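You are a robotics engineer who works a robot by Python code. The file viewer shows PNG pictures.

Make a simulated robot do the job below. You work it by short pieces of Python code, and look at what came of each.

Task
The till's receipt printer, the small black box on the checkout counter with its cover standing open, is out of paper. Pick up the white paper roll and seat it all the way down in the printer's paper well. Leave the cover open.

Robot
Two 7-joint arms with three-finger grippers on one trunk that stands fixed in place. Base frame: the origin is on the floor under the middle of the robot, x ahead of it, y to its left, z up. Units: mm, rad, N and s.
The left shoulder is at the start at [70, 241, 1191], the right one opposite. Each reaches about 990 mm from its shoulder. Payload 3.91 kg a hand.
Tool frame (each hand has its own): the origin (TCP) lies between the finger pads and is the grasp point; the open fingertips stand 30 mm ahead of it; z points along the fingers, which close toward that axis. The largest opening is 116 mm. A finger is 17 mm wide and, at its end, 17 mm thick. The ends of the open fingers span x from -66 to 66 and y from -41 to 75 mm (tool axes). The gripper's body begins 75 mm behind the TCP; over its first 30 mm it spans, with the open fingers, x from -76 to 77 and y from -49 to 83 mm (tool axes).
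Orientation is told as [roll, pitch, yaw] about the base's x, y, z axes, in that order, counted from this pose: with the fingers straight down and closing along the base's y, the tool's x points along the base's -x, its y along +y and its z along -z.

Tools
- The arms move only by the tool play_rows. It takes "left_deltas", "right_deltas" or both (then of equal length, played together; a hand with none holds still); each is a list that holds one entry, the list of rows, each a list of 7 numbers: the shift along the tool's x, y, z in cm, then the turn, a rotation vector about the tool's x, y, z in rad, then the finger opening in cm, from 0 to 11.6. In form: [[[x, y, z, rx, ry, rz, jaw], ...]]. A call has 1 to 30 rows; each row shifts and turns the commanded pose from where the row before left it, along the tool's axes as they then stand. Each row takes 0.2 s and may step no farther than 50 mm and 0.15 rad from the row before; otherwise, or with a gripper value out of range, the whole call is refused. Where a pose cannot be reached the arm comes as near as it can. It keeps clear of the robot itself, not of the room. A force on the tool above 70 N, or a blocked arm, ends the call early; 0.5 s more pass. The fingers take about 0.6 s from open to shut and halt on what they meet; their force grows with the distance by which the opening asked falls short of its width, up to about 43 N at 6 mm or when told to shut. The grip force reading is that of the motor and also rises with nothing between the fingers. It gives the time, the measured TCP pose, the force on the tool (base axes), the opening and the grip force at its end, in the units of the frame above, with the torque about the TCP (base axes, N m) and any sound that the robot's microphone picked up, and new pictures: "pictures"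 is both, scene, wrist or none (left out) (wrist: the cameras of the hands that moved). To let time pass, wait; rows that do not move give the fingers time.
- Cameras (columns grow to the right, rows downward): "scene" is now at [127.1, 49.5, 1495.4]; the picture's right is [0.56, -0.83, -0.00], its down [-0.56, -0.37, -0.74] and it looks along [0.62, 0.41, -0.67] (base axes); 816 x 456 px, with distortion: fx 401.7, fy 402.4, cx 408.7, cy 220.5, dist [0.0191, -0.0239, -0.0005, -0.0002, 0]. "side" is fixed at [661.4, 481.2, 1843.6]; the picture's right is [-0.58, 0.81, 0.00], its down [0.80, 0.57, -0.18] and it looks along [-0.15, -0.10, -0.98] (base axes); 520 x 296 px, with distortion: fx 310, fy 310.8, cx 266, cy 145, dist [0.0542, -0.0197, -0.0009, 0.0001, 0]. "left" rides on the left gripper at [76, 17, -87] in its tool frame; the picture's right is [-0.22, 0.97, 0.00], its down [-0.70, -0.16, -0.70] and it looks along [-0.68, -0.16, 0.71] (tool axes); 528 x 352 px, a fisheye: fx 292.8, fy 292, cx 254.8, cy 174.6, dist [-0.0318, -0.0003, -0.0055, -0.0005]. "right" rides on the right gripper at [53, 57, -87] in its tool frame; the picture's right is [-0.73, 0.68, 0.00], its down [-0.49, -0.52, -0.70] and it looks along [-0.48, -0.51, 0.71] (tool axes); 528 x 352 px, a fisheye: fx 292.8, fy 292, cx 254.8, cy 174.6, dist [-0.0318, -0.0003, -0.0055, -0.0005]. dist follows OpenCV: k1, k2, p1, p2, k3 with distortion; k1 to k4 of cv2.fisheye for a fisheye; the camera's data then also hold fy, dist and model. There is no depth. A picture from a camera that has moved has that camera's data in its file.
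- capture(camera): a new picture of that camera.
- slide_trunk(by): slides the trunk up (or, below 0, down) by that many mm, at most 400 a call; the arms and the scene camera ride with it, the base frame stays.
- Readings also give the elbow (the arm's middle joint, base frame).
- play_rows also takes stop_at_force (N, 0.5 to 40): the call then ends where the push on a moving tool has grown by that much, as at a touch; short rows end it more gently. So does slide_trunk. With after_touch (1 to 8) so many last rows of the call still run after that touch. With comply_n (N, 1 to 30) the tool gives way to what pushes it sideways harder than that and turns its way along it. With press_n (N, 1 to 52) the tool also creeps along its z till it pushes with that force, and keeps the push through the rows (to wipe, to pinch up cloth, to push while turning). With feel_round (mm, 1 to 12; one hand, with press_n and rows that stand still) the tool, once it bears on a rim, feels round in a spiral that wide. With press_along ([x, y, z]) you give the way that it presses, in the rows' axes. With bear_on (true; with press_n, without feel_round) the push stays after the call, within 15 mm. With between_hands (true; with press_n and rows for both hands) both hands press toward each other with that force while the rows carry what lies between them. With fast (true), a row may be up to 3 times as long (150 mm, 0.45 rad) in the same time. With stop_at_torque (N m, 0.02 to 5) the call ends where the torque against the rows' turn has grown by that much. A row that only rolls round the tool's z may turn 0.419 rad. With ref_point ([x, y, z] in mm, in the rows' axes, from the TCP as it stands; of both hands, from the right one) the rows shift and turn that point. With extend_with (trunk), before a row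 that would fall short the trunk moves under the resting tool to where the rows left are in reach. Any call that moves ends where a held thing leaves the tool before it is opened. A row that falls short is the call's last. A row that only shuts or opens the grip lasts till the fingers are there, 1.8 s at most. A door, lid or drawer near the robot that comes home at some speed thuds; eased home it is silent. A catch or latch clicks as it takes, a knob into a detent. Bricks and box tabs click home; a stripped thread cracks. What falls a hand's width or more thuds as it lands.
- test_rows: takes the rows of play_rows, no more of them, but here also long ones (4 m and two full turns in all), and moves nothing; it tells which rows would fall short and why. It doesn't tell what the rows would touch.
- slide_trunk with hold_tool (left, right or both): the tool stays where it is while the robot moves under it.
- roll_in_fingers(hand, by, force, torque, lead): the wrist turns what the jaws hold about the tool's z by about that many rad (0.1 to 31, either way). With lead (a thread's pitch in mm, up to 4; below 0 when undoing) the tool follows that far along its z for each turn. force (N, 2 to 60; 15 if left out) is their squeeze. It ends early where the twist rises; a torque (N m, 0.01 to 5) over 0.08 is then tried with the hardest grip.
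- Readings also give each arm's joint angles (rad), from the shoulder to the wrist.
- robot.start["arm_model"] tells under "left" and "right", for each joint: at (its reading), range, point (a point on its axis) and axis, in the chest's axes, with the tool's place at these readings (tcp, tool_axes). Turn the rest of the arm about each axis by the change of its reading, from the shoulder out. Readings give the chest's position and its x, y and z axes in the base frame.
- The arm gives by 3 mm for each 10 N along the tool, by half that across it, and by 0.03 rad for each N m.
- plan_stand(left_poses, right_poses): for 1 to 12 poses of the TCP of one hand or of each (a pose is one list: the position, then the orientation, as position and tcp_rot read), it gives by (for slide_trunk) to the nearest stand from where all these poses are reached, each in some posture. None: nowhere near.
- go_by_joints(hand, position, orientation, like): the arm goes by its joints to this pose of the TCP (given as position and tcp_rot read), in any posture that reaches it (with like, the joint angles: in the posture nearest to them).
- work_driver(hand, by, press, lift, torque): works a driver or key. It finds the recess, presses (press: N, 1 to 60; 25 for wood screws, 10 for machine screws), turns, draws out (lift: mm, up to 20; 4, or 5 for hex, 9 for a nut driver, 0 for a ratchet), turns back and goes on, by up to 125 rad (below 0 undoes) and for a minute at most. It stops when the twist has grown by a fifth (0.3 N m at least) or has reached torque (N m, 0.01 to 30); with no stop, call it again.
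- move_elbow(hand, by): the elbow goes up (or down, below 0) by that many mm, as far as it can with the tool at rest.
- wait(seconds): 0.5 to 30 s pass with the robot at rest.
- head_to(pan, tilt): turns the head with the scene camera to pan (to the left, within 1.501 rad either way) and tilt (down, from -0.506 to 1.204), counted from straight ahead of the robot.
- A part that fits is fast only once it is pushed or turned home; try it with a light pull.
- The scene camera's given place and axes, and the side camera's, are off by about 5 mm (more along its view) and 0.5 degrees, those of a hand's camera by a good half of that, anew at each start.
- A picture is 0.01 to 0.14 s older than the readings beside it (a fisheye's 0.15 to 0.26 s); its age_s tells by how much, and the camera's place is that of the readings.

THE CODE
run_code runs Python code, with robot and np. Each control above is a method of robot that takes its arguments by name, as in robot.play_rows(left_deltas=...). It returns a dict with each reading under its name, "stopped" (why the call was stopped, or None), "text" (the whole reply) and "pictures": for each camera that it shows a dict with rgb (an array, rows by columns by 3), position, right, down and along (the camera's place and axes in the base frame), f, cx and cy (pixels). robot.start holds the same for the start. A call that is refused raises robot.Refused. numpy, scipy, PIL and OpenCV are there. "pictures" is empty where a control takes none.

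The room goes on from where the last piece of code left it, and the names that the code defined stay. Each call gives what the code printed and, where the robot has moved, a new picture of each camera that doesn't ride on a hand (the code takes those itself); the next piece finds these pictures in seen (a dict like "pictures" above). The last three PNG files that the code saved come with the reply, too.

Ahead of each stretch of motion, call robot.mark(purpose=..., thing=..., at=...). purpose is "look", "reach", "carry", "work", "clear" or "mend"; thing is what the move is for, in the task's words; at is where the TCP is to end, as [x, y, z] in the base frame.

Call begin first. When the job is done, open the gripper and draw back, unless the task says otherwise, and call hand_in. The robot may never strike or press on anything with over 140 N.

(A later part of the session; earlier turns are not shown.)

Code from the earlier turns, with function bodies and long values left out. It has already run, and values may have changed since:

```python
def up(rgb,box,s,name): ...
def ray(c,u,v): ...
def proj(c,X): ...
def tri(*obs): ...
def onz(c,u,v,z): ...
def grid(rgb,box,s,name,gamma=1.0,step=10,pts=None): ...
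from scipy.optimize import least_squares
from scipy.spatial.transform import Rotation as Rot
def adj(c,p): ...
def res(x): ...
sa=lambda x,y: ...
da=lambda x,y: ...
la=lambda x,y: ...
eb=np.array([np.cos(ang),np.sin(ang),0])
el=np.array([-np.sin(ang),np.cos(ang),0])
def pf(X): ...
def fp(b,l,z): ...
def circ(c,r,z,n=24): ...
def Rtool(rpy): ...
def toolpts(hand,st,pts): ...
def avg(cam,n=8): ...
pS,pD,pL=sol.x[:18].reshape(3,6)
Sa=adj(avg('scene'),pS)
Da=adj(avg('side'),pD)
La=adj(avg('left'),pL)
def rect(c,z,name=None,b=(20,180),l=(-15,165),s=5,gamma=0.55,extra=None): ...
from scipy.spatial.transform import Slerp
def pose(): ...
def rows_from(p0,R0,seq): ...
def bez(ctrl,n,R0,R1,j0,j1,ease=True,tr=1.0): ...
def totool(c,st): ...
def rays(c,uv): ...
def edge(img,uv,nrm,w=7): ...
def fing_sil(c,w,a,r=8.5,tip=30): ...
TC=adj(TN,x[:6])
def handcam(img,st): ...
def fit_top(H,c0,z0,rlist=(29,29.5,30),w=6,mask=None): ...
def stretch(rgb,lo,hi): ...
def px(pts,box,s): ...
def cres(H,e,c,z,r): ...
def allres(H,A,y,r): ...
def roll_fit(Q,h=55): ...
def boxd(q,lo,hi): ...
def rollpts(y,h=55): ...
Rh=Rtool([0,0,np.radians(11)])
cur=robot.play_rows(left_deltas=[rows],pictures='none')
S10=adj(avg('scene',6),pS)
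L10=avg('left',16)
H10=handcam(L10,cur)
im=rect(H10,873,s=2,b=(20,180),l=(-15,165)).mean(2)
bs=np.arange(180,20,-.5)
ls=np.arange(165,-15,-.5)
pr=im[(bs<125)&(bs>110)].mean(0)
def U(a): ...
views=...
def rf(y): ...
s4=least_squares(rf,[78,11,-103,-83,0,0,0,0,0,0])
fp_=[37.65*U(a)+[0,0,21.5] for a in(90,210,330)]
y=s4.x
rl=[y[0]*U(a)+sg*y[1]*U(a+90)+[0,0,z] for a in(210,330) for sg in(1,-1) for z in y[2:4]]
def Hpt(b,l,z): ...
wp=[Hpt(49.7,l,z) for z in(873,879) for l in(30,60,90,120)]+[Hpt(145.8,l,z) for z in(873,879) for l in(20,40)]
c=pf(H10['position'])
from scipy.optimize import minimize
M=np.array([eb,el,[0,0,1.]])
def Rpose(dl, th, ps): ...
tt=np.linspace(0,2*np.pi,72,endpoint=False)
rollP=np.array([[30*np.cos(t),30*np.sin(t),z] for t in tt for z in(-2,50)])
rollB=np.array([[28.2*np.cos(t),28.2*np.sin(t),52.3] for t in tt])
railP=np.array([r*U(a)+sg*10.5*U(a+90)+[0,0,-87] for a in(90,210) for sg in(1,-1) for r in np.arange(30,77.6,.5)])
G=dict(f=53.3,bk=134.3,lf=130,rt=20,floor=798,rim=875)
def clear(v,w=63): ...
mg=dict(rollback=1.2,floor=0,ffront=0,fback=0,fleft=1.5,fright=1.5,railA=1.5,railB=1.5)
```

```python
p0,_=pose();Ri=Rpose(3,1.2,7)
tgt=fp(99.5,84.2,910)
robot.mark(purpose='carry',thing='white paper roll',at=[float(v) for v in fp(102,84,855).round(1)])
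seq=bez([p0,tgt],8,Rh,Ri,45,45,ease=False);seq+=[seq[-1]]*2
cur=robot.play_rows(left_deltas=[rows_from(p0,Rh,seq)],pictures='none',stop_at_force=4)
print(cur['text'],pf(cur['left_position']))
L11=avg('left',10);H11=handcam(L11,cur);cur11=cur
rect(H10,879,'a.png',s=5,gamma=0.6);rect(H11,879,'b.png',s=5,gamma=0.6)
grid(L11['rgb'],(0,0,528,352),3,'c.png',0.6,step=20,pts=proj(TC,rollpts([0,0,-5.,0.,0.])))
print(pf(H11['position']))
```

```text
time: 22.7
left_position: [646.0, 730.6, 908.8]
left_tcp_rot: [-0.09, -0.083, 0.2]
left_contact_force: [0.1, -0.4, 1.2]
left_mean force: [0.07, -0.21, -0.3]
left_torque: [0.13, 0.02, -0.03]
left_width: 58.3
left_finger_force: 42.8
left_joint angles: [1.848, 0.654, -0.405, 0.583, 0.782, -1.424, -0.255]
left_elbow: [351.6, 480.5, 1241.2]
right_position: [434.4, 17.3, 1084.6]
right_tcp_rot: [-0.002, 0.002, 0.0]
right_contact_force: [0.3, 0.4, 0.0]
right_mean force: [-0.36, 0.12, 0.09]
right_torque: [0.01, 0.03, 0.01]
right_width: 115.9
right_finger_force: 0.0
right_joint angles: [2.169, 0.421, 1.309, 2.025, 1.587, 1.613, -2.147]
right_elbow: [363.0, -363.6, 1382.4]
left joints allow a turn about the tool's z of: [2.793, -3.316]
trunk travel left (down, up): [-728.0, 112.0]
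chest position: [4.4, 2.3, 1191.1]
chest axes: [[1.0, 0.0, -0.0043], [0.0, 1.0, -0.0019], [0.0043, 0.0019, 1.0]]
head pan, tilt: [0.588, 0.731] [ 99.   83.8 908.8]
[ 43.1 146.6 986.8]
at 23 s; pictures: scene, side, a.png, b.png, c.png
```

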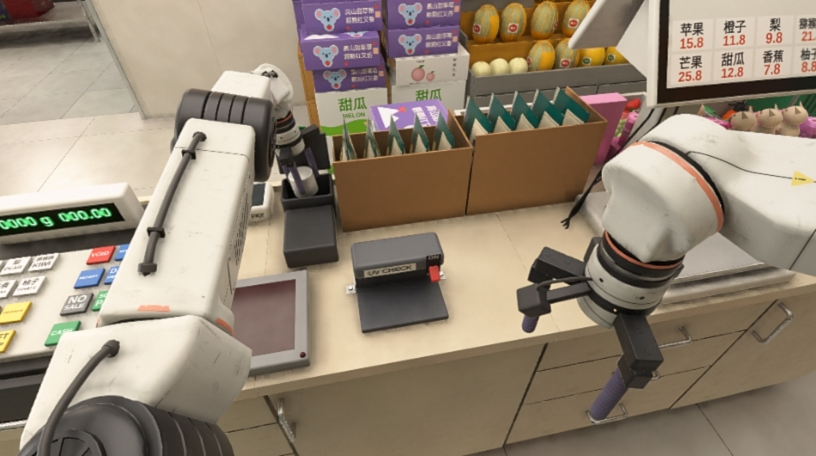

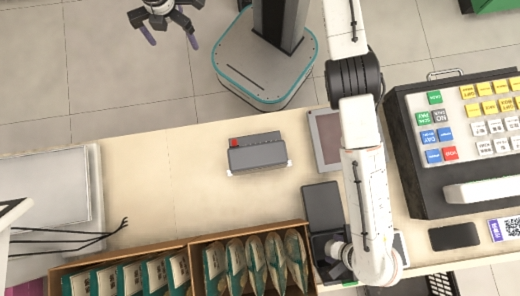

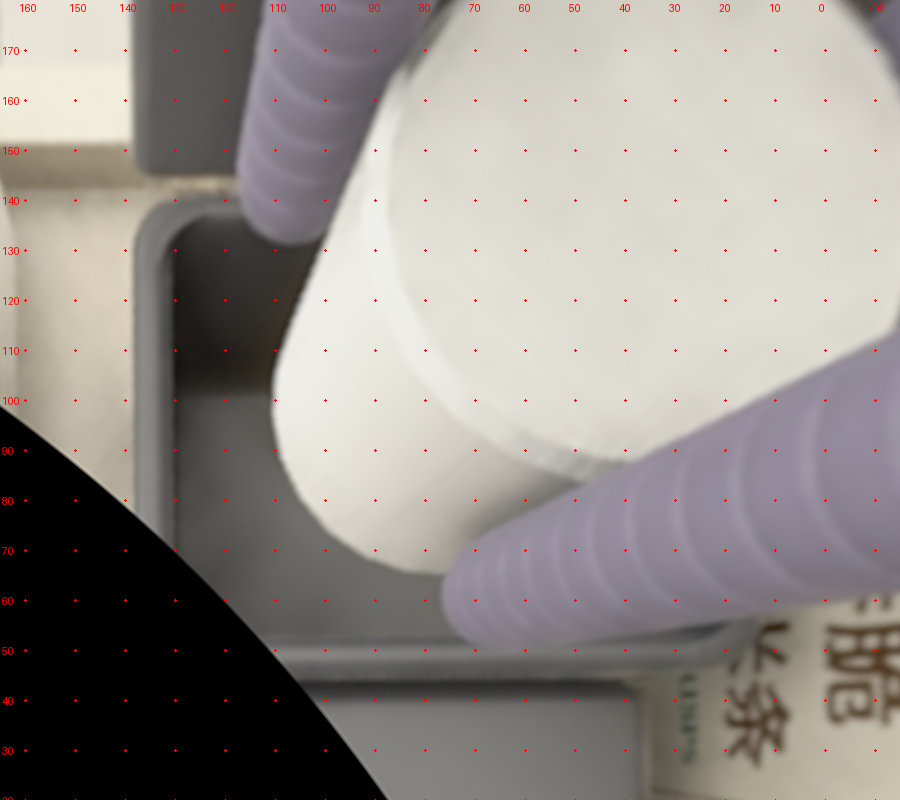

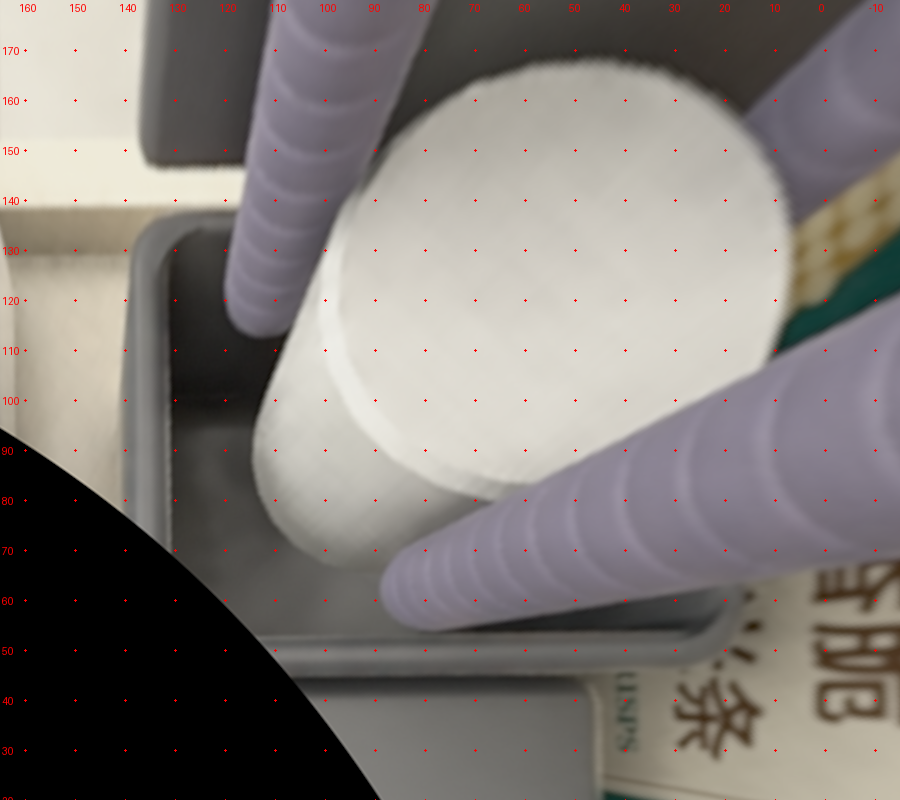

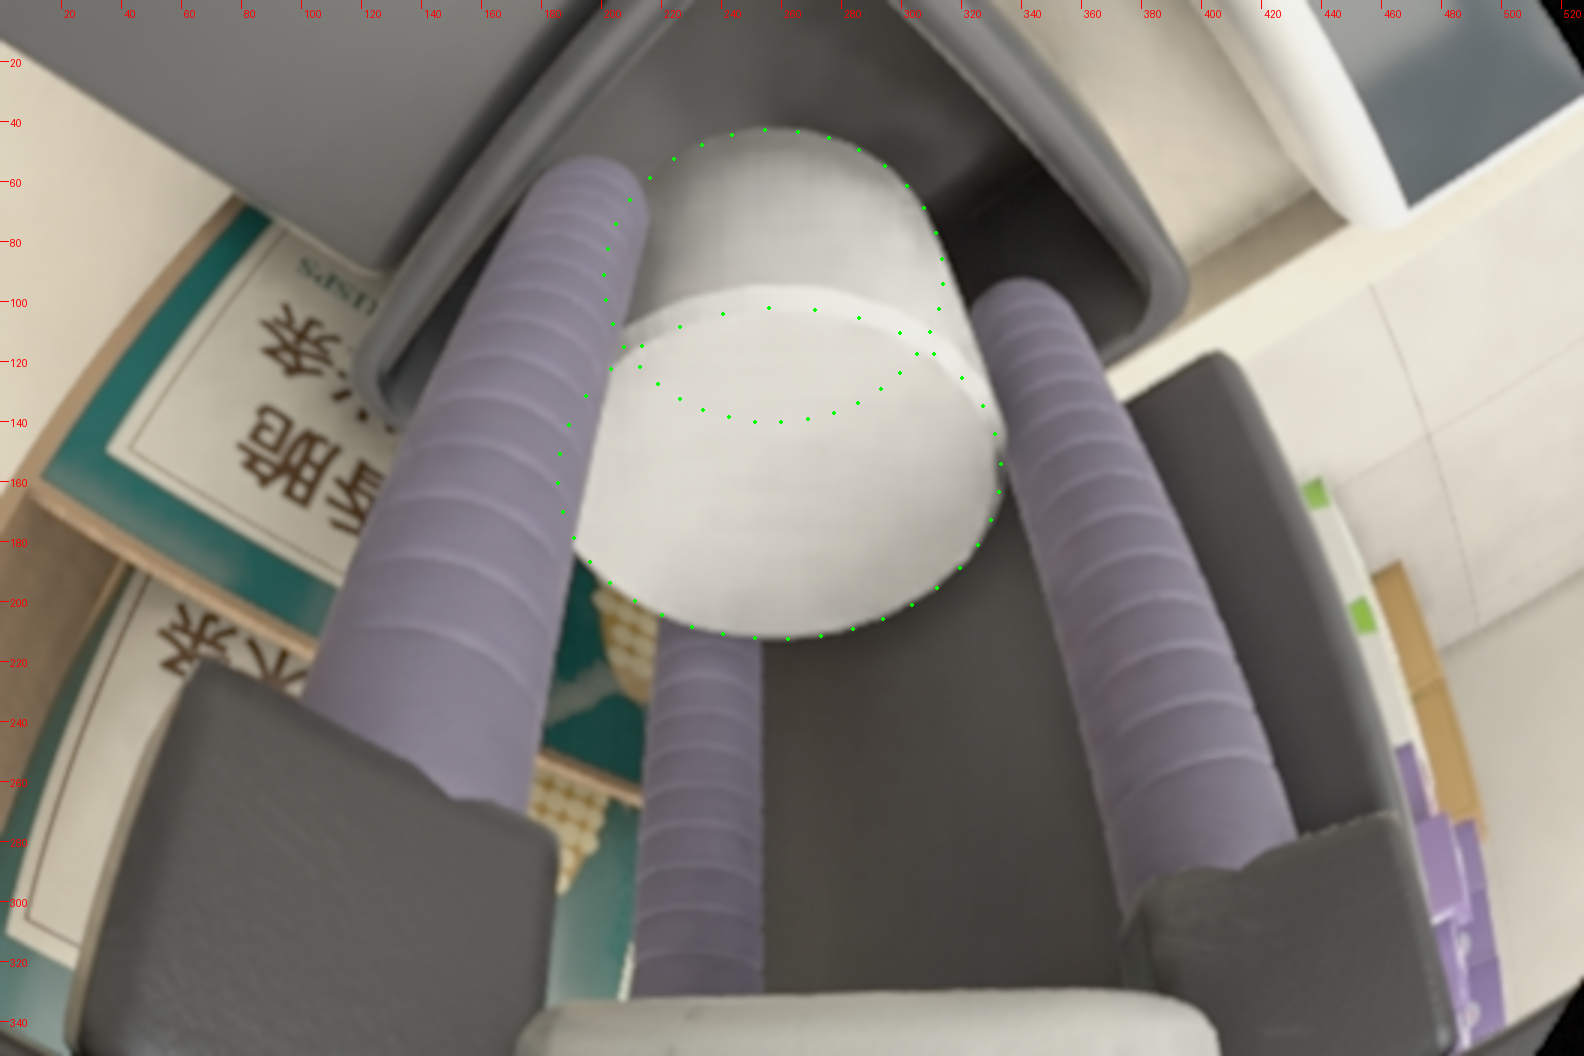

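```python
S11=adj(avg('scene',10),pS);print(S10['position'],S11['position'],S10['along'],S11['along'])
wp=[Hpt(49.7,l,z) for z in(873,879) for l in(30,60,90,120)]+[Hpt(145.8,l,z) for z in(873,879) for l in(20,40)]
grid(S11['rgb'],(268,105,340,210),10,'a.png',0.55,pts=proj(S11,np.r_[toolpts('left',cur,np.r_[rollpts([0,0,-5.,0.,0.]),fp_,rl]),wp]))
D11=adj(avg('side',10),pD)
grid(D11['rgb'],(285,170,415,296),8,'b.png',0.6)
def prof(H,z):
    im=rect(H,z,s=2,b=(20,180),l=(-15,165)).mean(2)
    pr=im[:,(ls<100)&(ls>90)].mean(1);print([(b,int(v)) for b,v in zip(bs.tolist(),pr) if 44<b<56])
    pr=im[:,(ls<124)&(ls>120)].mean(1);print([(b,int(v)) for b,v in zip(bs.tolist(),pr) if 130<b<150])
prof(H10,879);prof(H11,879)
```

```text
[ 120.22953956   50.56101131 1495.90779589] [ 120.12953956   50.56101131 1495.90779589] [ 0.61088637  0.41517975 -0.67412448] [ 0.61088577  0.41528003 -0.67402476]
[(55.5, 52), (55.0, 52), (54.5, 52), (54.0, 52), (53.5, 52), (53.0, 52), (52.5, 50), (52.0, 48), (51.5, 49), (51.0, 56), (50.5, 66), (50.0, 75), (49.5, 81), (49.0, 82), (48.5, 77), (48.0, 68), (47.5, 58), (47.0, 52), (46.5, 48), (46.0, 46), (45.5, 45), (45.0, 44), (44.5, 38)]
[(149.5, 37), (149.0, 37), (148.5, 37), (148.0, 37), (147.5, 37), (147.0, 36), (146.5, 35), (146.0, 35), (145.5, 42), (145.0, 58), (144.5, 80), (144.0, 101), (143.5, 113), (143.0, 113), (142.5, 101), (142.0, 85), (141.5, 72), (141.0, 64), (140.5, 59), (140.0, 57), (139.5, 59), (139.0, 64), (138.5, 68), (138.0, 68), (137.5, 62), (137.0, 53), (136.5, 43), (136.0, 36), (135.5, 31), (135.0, 28), (134.5, 25), (134.0, 23), (133.5, 22), (133.0, 21), (132.5, 20), (132.0, 19), (131.5, 18), (131.0, 17), (130.5, 17)]
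[(55.5, 51), (55.0, 51), (54.5, 50), (54.0, 49), (53.5, 50), (53.0, 52), (52.5, 49), (52.0, 43), (51.5, 42), (51.0, 48), (50.5, 58), (50.0, 67), (49.5, 73), (49.0, 74), (48.5, 69), (48.0, 60), (47.5, 51), (47.0, 45), (46.5, 42), (46.0, 41), (45.5, 40), (45.0, 30), (44.5, 15)]
[(149.5, 30), (149.0, 30), (148.5, 28), (148.0, 24), (147.5, 25), (147.0, 50), (146.5, 95), (146.0, 147), (145.5, 186), (145.0, 205), (144.5, 212), (144.0, 212), (143.5, 211), (143.0, 210), (142.5, 210), (142.0, 211), (141.5, 211), (141.0, 212), (140.5, 211), (140.0, 203), (139.5, 184), (139.0, 154), (138.5, 118), (138.0, 81), (137.5, 58), (137.0, 52), (136.5, 57), (136.0, 62), (135.5, 62), (135.0, 59), (134.5, 52), (134.0, 43), (133.5, 35), (133.0, 29), (132.5, 26), (132.0, 25), (131.5, 24), (131.0, 23), (130.5, 23)]
at 23 s; pictures: a.png, b.png
```

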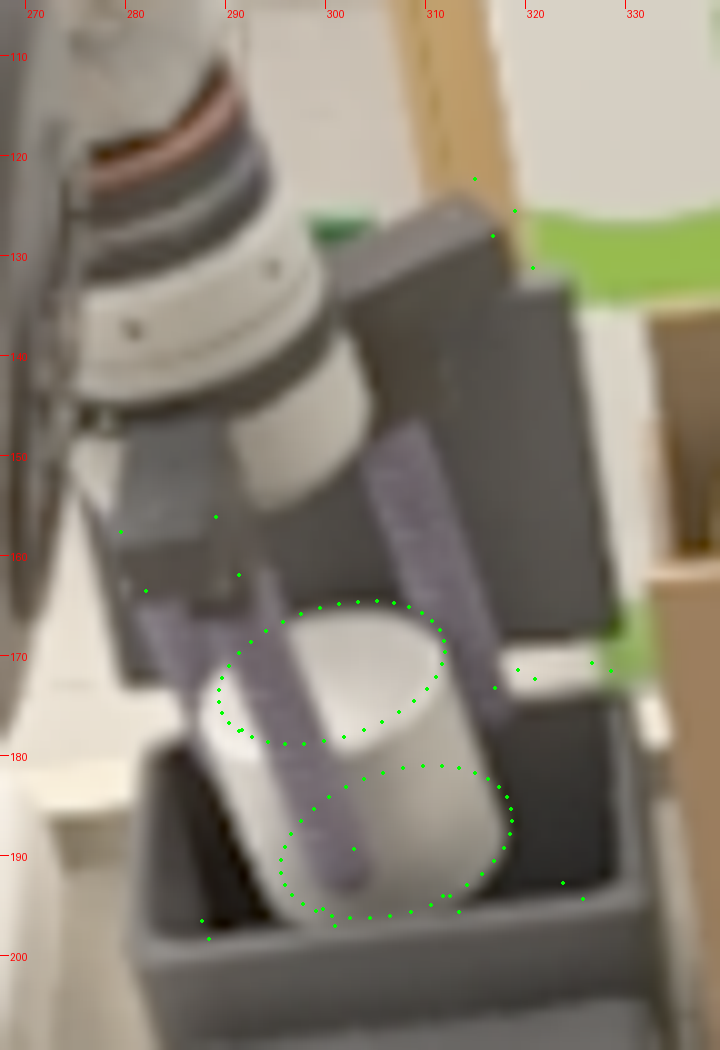

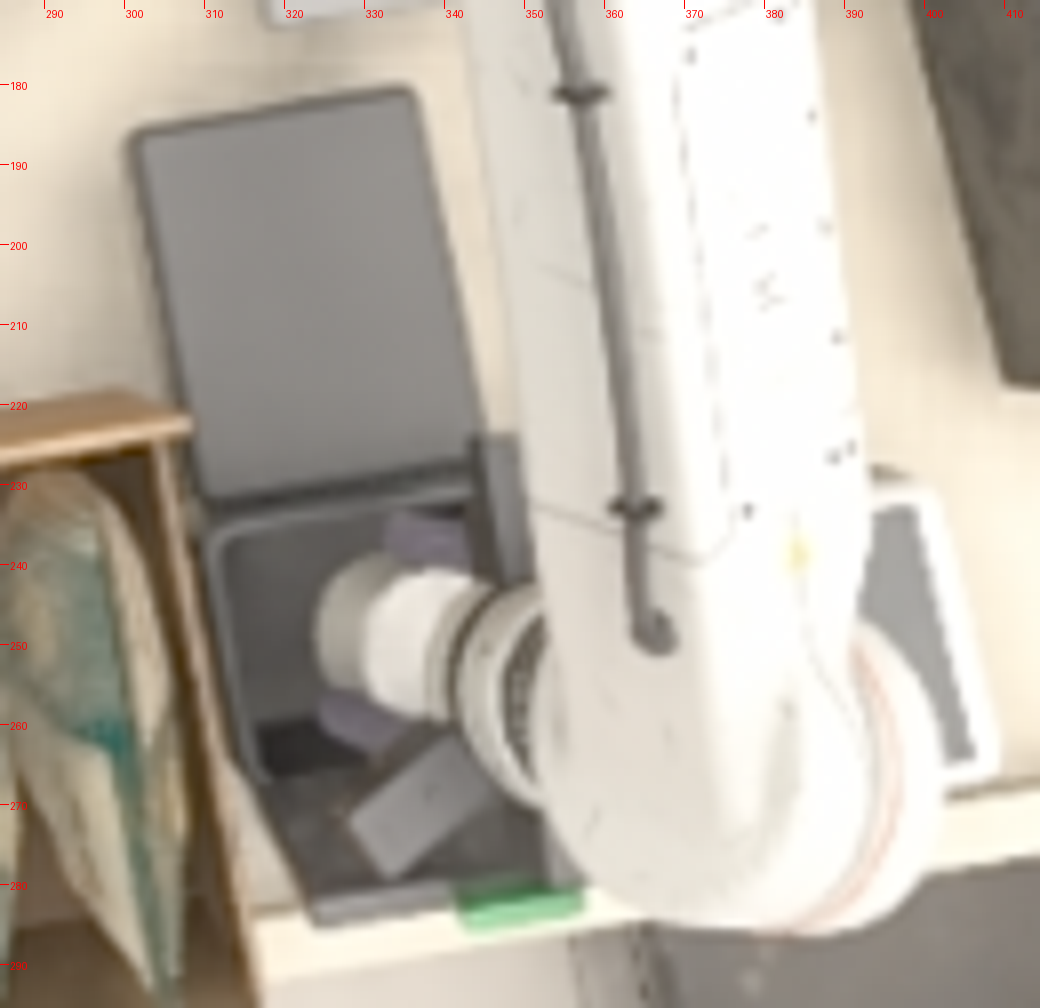

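```python
p0,_=pose()
dz=np.cumsum([4,4,4,4,3,3,3,3,3,3,3,3,2.5,2,2,2,1.5,1.5,1.5])
print(dz[-1])
seq=[(p0+eb*2.8*min(1,d/20)+el*0.4*min(1,d/20)-np.array([0,0,d]),Ri,45) for d in dz];seq+=[seq[-1]]*2
cur=robot.play_rows(left_deltas=[rows_from(p0,Ri,seq)],pictures='none',stop_at_force=3)
print(cur['text'],pf(cur['left_position']))
L12=avg('left',10);H12=handcam(L12,cur);cur12=cur
rect(H12,878,'a.png',s=5,gamma=0.6)
grid(L12['rgb'],(0,0,528,352),3,'b.png',0.6,step=20,pts=proj(TC,rollpts([0,0,-5.,0.,0.])))
D12=adj(avg('side',10),pD)
grid(D12['rgb'],(285,170,415,296),8,'c.png',0.6)
print(pf(H12['position']))
```

```text
53.0
time: 23.7
left_position: [646.4, 733.3, 909.3]
left_tcp_rot: [-0.085, -0.086, 0.202]
left_contact_force: [-0.5, -1.1, -0.4]
left_torque: [0.13, -0.11, -0.02]
left_width: 58.3
left_finger_force: 43.0
left_joint angles: [1.838, 0.658, -0.4, 0.569, 0.782, -1.426, -0.25]
left_elbow: [352.7, 477.5, 1237.1]
right_position: [434.1, 17.4, 1084.6]
right_tcp_rot: [-0.002, 0.002, 0.0]
right_contact_force: [0.2, -0.4, -0.2]
right_torque: [0.03, -0.02, 0.02]
right_width: 115.9
right_finger_force: 0.1
right_joint angles: [2.169, 0.421, 1.309, 2.025, 1.587, 1.613, -2.147]
right_elbow: [360.7, -364.9, 1384.7]
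left joints allow a turn about the tool's z of: [2.793, -3.316]
trunk travel left (down, up): [-728.0, 112.0]
chest position: [3.9, 2.1, 1191.1]
chest axes: [[1.0, 0.0, -0.0039], [-0.0001, 1.0, -0.0017], [0.0039, 0.0017, 1.0]]
head pan, tilt: [0.588, 0.731]
stopped in row 2 (left hand): the force on the tool changed by as much as was asked; the commanded pose now lies on the row's line, as far along as the tool got [101.1  85.5 909.3]
[ 44.7 147.9 987.2]
at 24 s; pictures: scene, side, a.png, b.png, c.png
```

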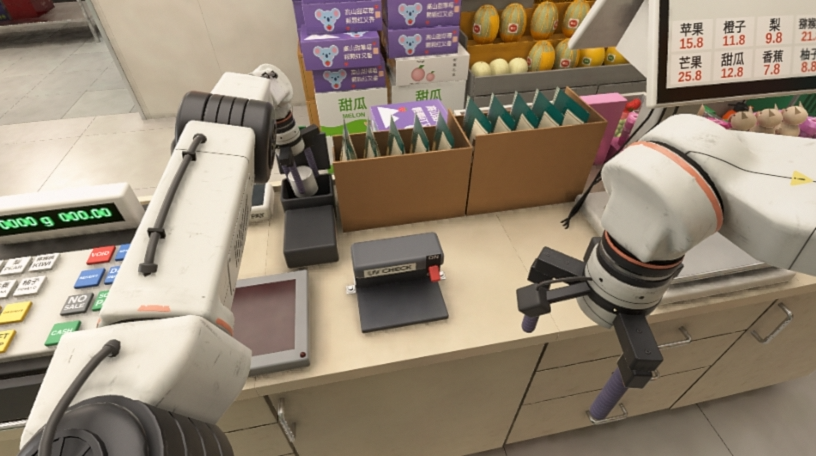

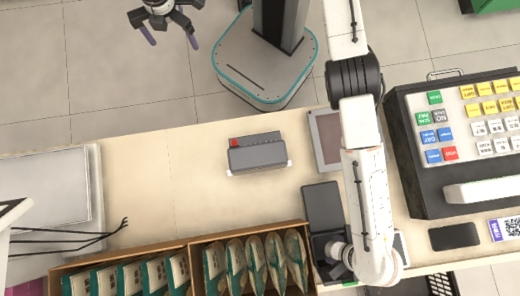

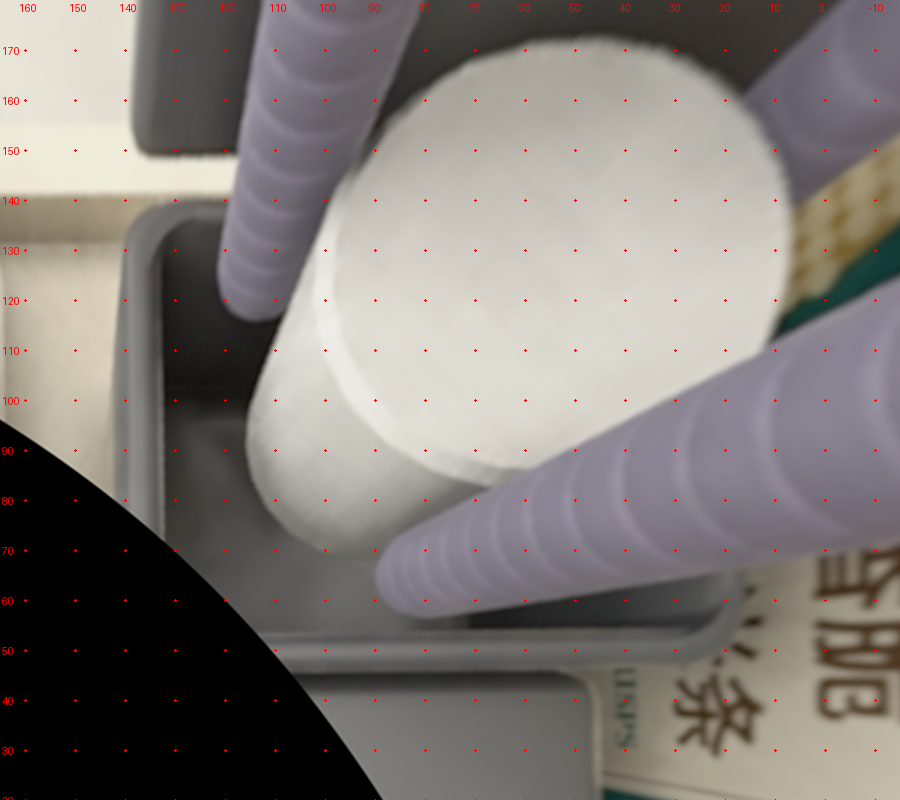

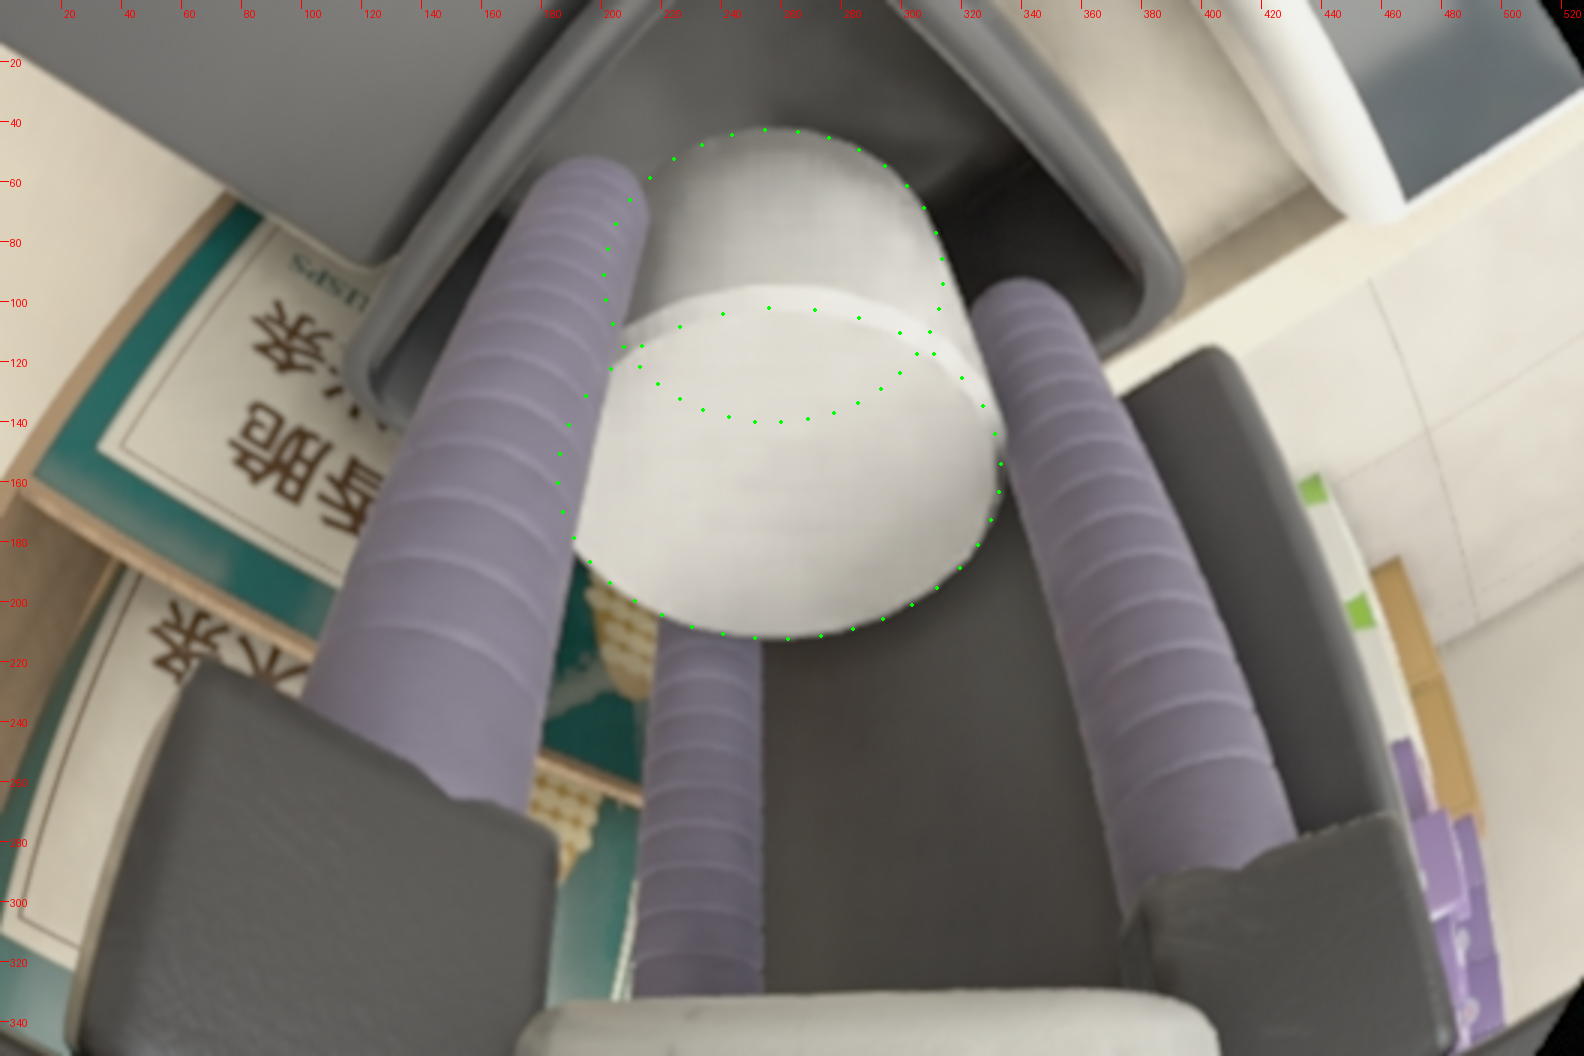

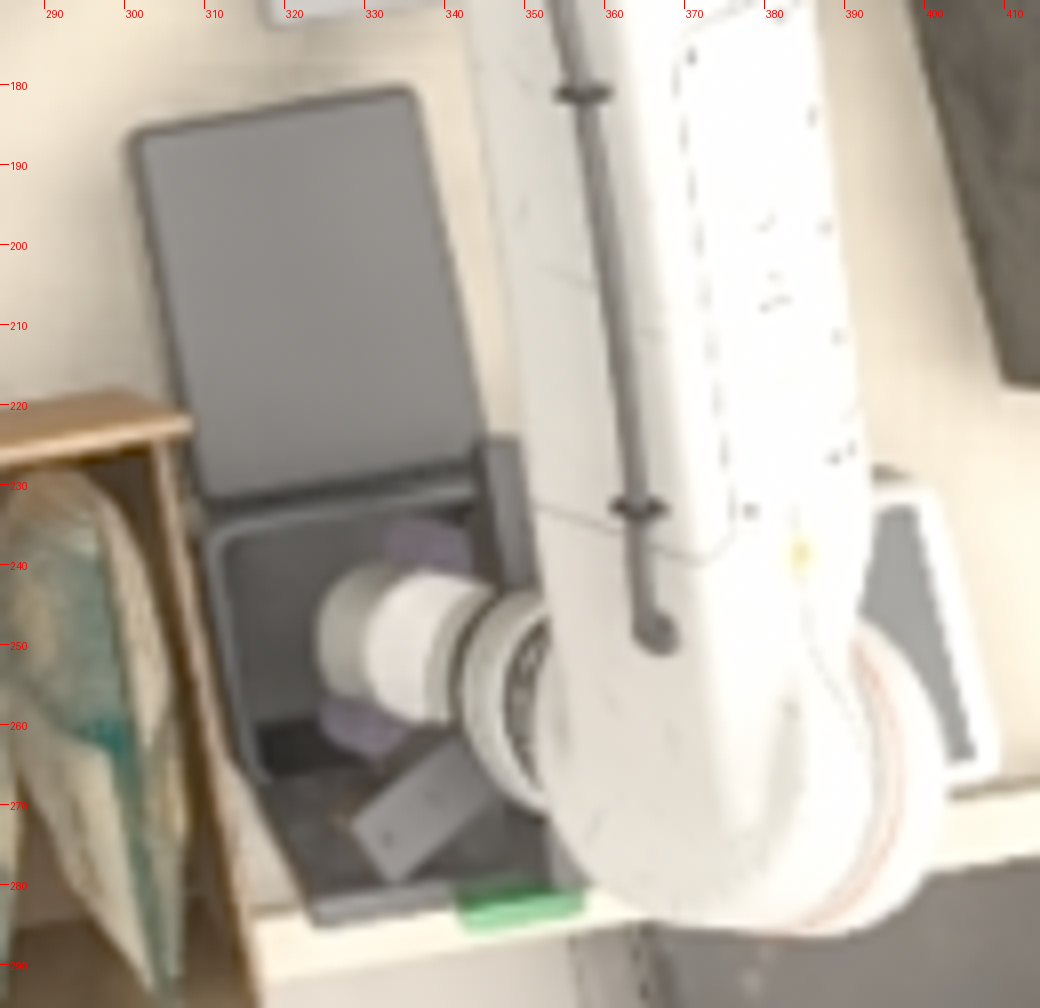

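```python
Fs=[];Ts=[]
for i in range(4):
    w=robot.wait(seconds=0.5)
    print({k:v for k,v in w.items() if k.startswith('left') and ('force' in k or 'torque' in k or 'pos' in k or 'rot' in k)})
    Fs.append(w.get('left_mean force',w['left_contact_force']));Ts.append(w['left_torque'])
F=M@(np.mean(Fs,0)-[0,0,-1.25]);T=M@np.mean(Ts,0);print(F,T)
r0=np.cross(F,T)/(F@F)*1000
for z in(-50,-30,0,60,75,88,104): print((r0+F*(z-r0[2])/F[2]).round())
S12=adj(avg('scene',10),pS)
grid(S12['rgb'],(240,40,370,215),6,'a.png',0.55)
```

```text
{'left_position': [645.6, 732.1, 909.9], 'left_tcp_rot': [-0.089, -0.084, 0.2], 'left_contact_force': [0.4, -0.4, 0.3], 'left_mean force': [-0.69, 0.17, 0.49], 'left_torque': [0.05, -0.01, 0.03], 'left_finger_force': 42.8}
{'left_position': [645.5, 732.1, 909.8], 'left_tcp_rot': [-0.089, -0.084, 0.198], 'left_contact_force': [0.1, 0.4, 0.9], 'left_mean force': [-0.05, 0.57, 0.64], 'left_torque': [0.05, -0.02, 0.01], 'left_finger_force': 42.8}
{'left_position': [645.5, 732.0, 909.8], 'left_tcp_rot': [-0.089, -0.084, 0.198], 'left_contact_force': [0.5, 0.5, -0.2], 'left_mean force': [-0.18, 0.4, 0.26], 'left_torque': [0.07, -0.03, 0.0], 'left_finger_force': 42.3}
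{'left_position': [645.6, 732.0, 909.8], 'left_tcp_rot': [-0.089, -0.084, 0.2], 'left_contact_force': [0.7, 0.8, -0.1], 'left_mean force': [-0.09, 0.16, 0.54], 'left_torque': [0.09, -0.03, -0.03], 'left_finger_force': 42.7}
[0.04627255 0.40895    1.7325    ] [ 0.03080568 -0.06150008  0.0025    ]
[ 33.   6. -50.]
[ 33.  11. -30.]
[34. 18. -0.]
[36. 32. 60.]
[36. 36. 75.]
[36. 39. 88.]
[ 37.  42. 104.]
at 26 s; pictures: scene, side, a.png
```

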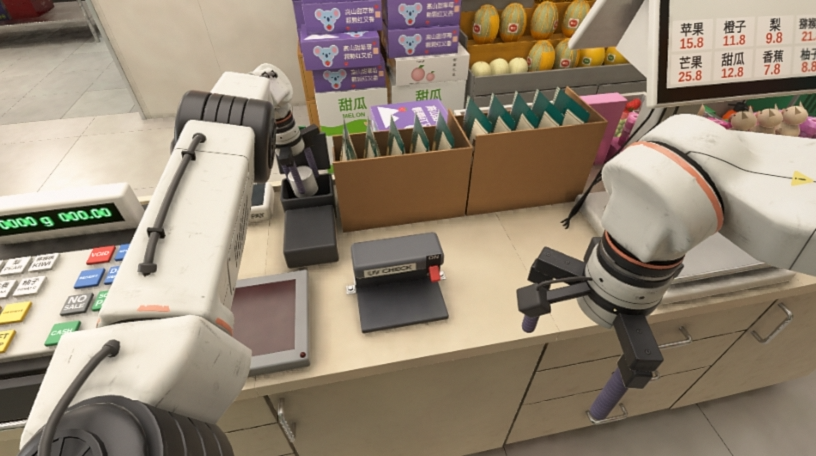

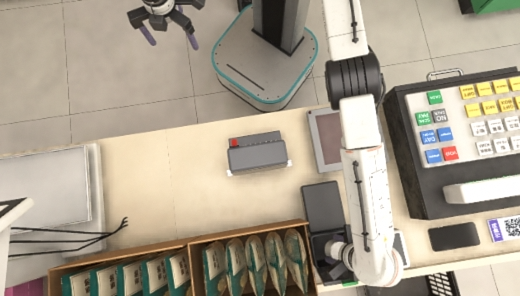

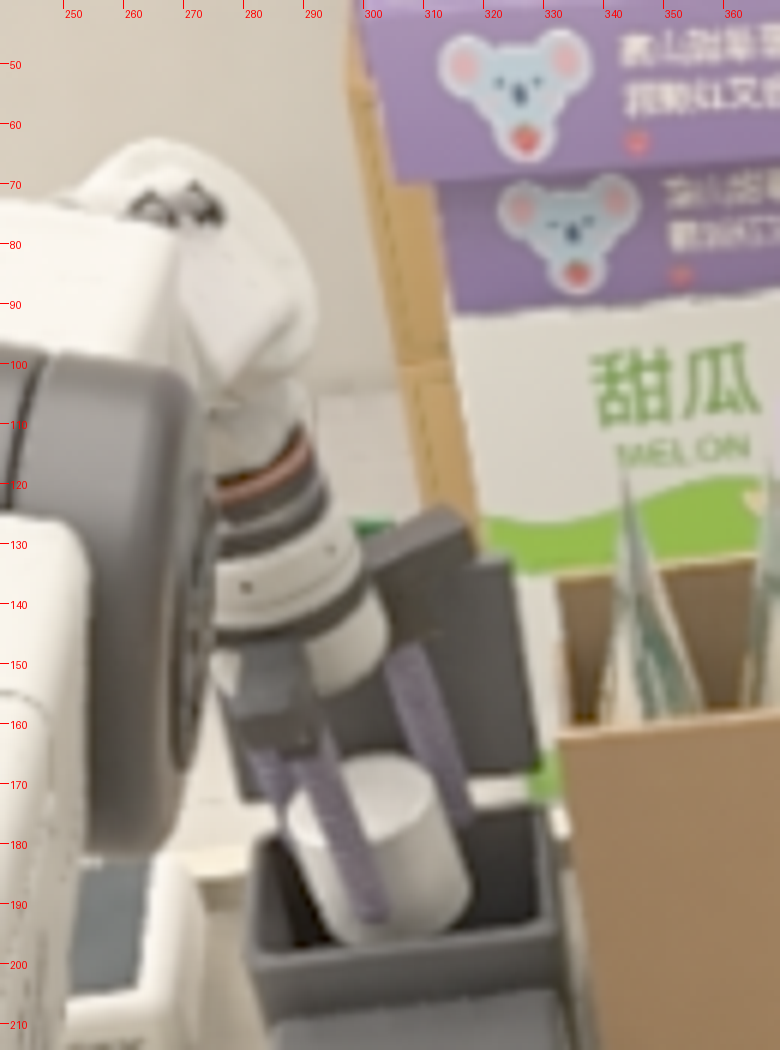

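```python
cur=w
L13=avg('left',10);H13=handcam(L13,cur)
def locate(H,st,z=879):
    c=pf(H['position'])
    im=rect(H,z,s=4,b=(20,180),l=(-15,165)).mean(2);b_=np.arange(180,20,-.25);l_=np.arange(165,-15,-.25)
    pr=im[:,(l_<100)&(l_>90)].mean(1);m=(b_>45)&(b_<54);f=b_[m][pr[m].argmax()]
    pr=im[:,(l_<124)&(l_>121)].mean(1);print([(b,int(v)) for b,v in zip(b_.tolist()[::2],pr[::2]) if 131<b<141])
    print('cam',c,'front hl',f,'tcp',pf(st['left_position']))
locate(H13,cur)
R=M@Rtool(cur['left_tcp_rot']);print(R.round(3));print((M@Ri).round(3))
# cover top edge from the side camera and hand cameras
for nm,c_,uvs in(('D',Da,[px([(388,892)],(285,170),8)[0],px([(650,847)],(285,170),8)[0]]),('H10',H10,[(445,245.5)]),('La',La,[(490,193),(432,238)]),('S',S10,[(320,133.3)])):
    for uv in uvs:
        c=pf(c_['position']);_,d=ray(c_,*uv);d=M@d;print(nm,[(c+d*(b-c[0])/d[0]).round(1) for b in(145,150,155)])
```

```text
[(140.5, 171), (140.0, 142), (139.5, 109), (139.0, 77), (138.5, 55), (138.0, 49), (137.5, 53), (137.0, 58), (136.5, 59), (136.0, 56), (135.5, 49), (135.0, 41), (134.5, 34), (134.0, 27), (133.5, 23), (133.0, 22), (132.5, 21), (132.0, 21), (131.5, 21)]
cam [ 43.7 147.8 987.7] front hl 49.25 tcp [ 99.7  85.1 909.8]
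[[-0.837  0.546  0.022]
 [ 0.54   0.833 -0.12 ]
 [-0.084 -0.089 -0.993]]
[[-0.838  0.546  0.021]
 [ 0.54   0.833 -0.122]
 [-0.084 -0.091 -0.992]]
D [array([ 145. ,   33.5, 1014.4]), array([150. ,  36.8, 994.8]), array([155. ,  40.1, 975.2])]
D [array([ 145. ,  117.9, 1009.4]), array([150. , 123.2, 989.7]), array([155. , 128.4, 969.9])]
H10 [array([145. , 127.4, 990.6]), array([150. , 126.9, 988.5]), array([155. , 126.5, 986.4])]
La [array([145. , 131.6, 986.7]), array([150. , 131.4, 984.2]), array([155. , 131.2, 981.7])]
La [array([145. ,  30.6, 987.8]), array([150. ,  29. , 985.3]), array([155. ,  27.4, 982.8])]
S [array([145. ,  25.4, 988.2]), array([150. ,  25.8, 985.4]), array([155. ,  26.1, 982.6])]
at 26 s; pictures: none, as the robot has not moved
```

```python
p0,Rm=pose();Rj=Rpose(0,4,0)
sl=Slerp([0,1],Rot.from_matrix([Ri,Rj]))
seq=[(p0-el*1.5*k/4-np.array([0,0,d]),sl(k/4).as_matrix(),45) for k,d in((1,0),(2,0.5),(3,1.5),(4,3))]
pl=seq[-1][0]
seq+=[(pl-np.array([0,0,d]),Rj,45) for d in np.cumsum([2.5]*12)];seq+=[seq[-1]]*3
robot.mark(purpose='carry',thing='white paper roll',at=[float(v) for v in fp(100,83,870).round(1)])
cur=robot.play_rows(left_deltas=[rows_from(p0,Ri,seq)],pictures='none',stop_at_force=3)
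print(cur['text'],pf(cur['left_position']))
L14=avg('left',10);H14=handcam(L14,cur);cur14=cur
rect(H14,878,'a.png',s=5,gamma=0.6)
grid(L14['rgb'],(0,0,528,352),3,'b.png',0.6,step=20,pts=proj(TC,rollpts([0,0,-5.,0.,0.])))
D14=adj(avg('side',10),pD)
grid(D14['rgb'],(285,170,415,296),8,'c.png',0.6)
print(pf(H14['position']),(M@Rtool(cur['left_tcp_rot'])).round(3))
```

```text
time: 28.7
left_position: [646.4, 731.1, 888.9]
left_tcp_rot: [0.034, -0.062, 0.248]
left_contact_force: [0.9, 0.3, -2.3]
left_torque: [0.03, -0.04, 0.01]
left_width: 58.3
left_finger_force: 42.1
left_joint angles: [1.848, 0.576, -0.482, 0.679, 0.709, -1.276, -0.215]
left_elbow: [366.2, 455.8, 1247.7]
right_position: [434.4, 17.7, 1084.5]
right_tcp_rot: [-0.002, 0.004, 0.0]
right_contact_force: [-0.6, 0.8, 0.4]
right_torque: [0.01, -0.01, -0.01]
right_width: 115.9
right_finger_force: 0.0
right_joint angles: [2.169, 0.421, 1.309, 2.026, 1.587, 1.613, -2.147]
right_elbow: [366.7, -367.2, 1382.8]
left joints allow a turn about the tool's z of: [2.967, -3.316]
trunk travel left (down, up): [-728.0, 112.0]
chest position: [4.7, 2.6, 1191.1]
chest axes: [[1.0, 0.0, -0.0045], [0.0, 1.0, -0.0021], [0.0045, 0.0021, 1.0]]
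head pan, tilt: [0.588, 0.731]
stopped in row 12 (left hand): the force on the tool changed by as much as was asked; the commanded pose now lies on the row's line, as far along as the tool got [ 99.6  83.9 888.9]
[ 36.8 133.9 970.7] [[-0.864  0.499  0.071]
 [ 0.5    0.866 -0.002]
 [-0.062  0.034 -0.998]]
at 29 s; pictures: scene, side, a.png, b.png, c.png
```

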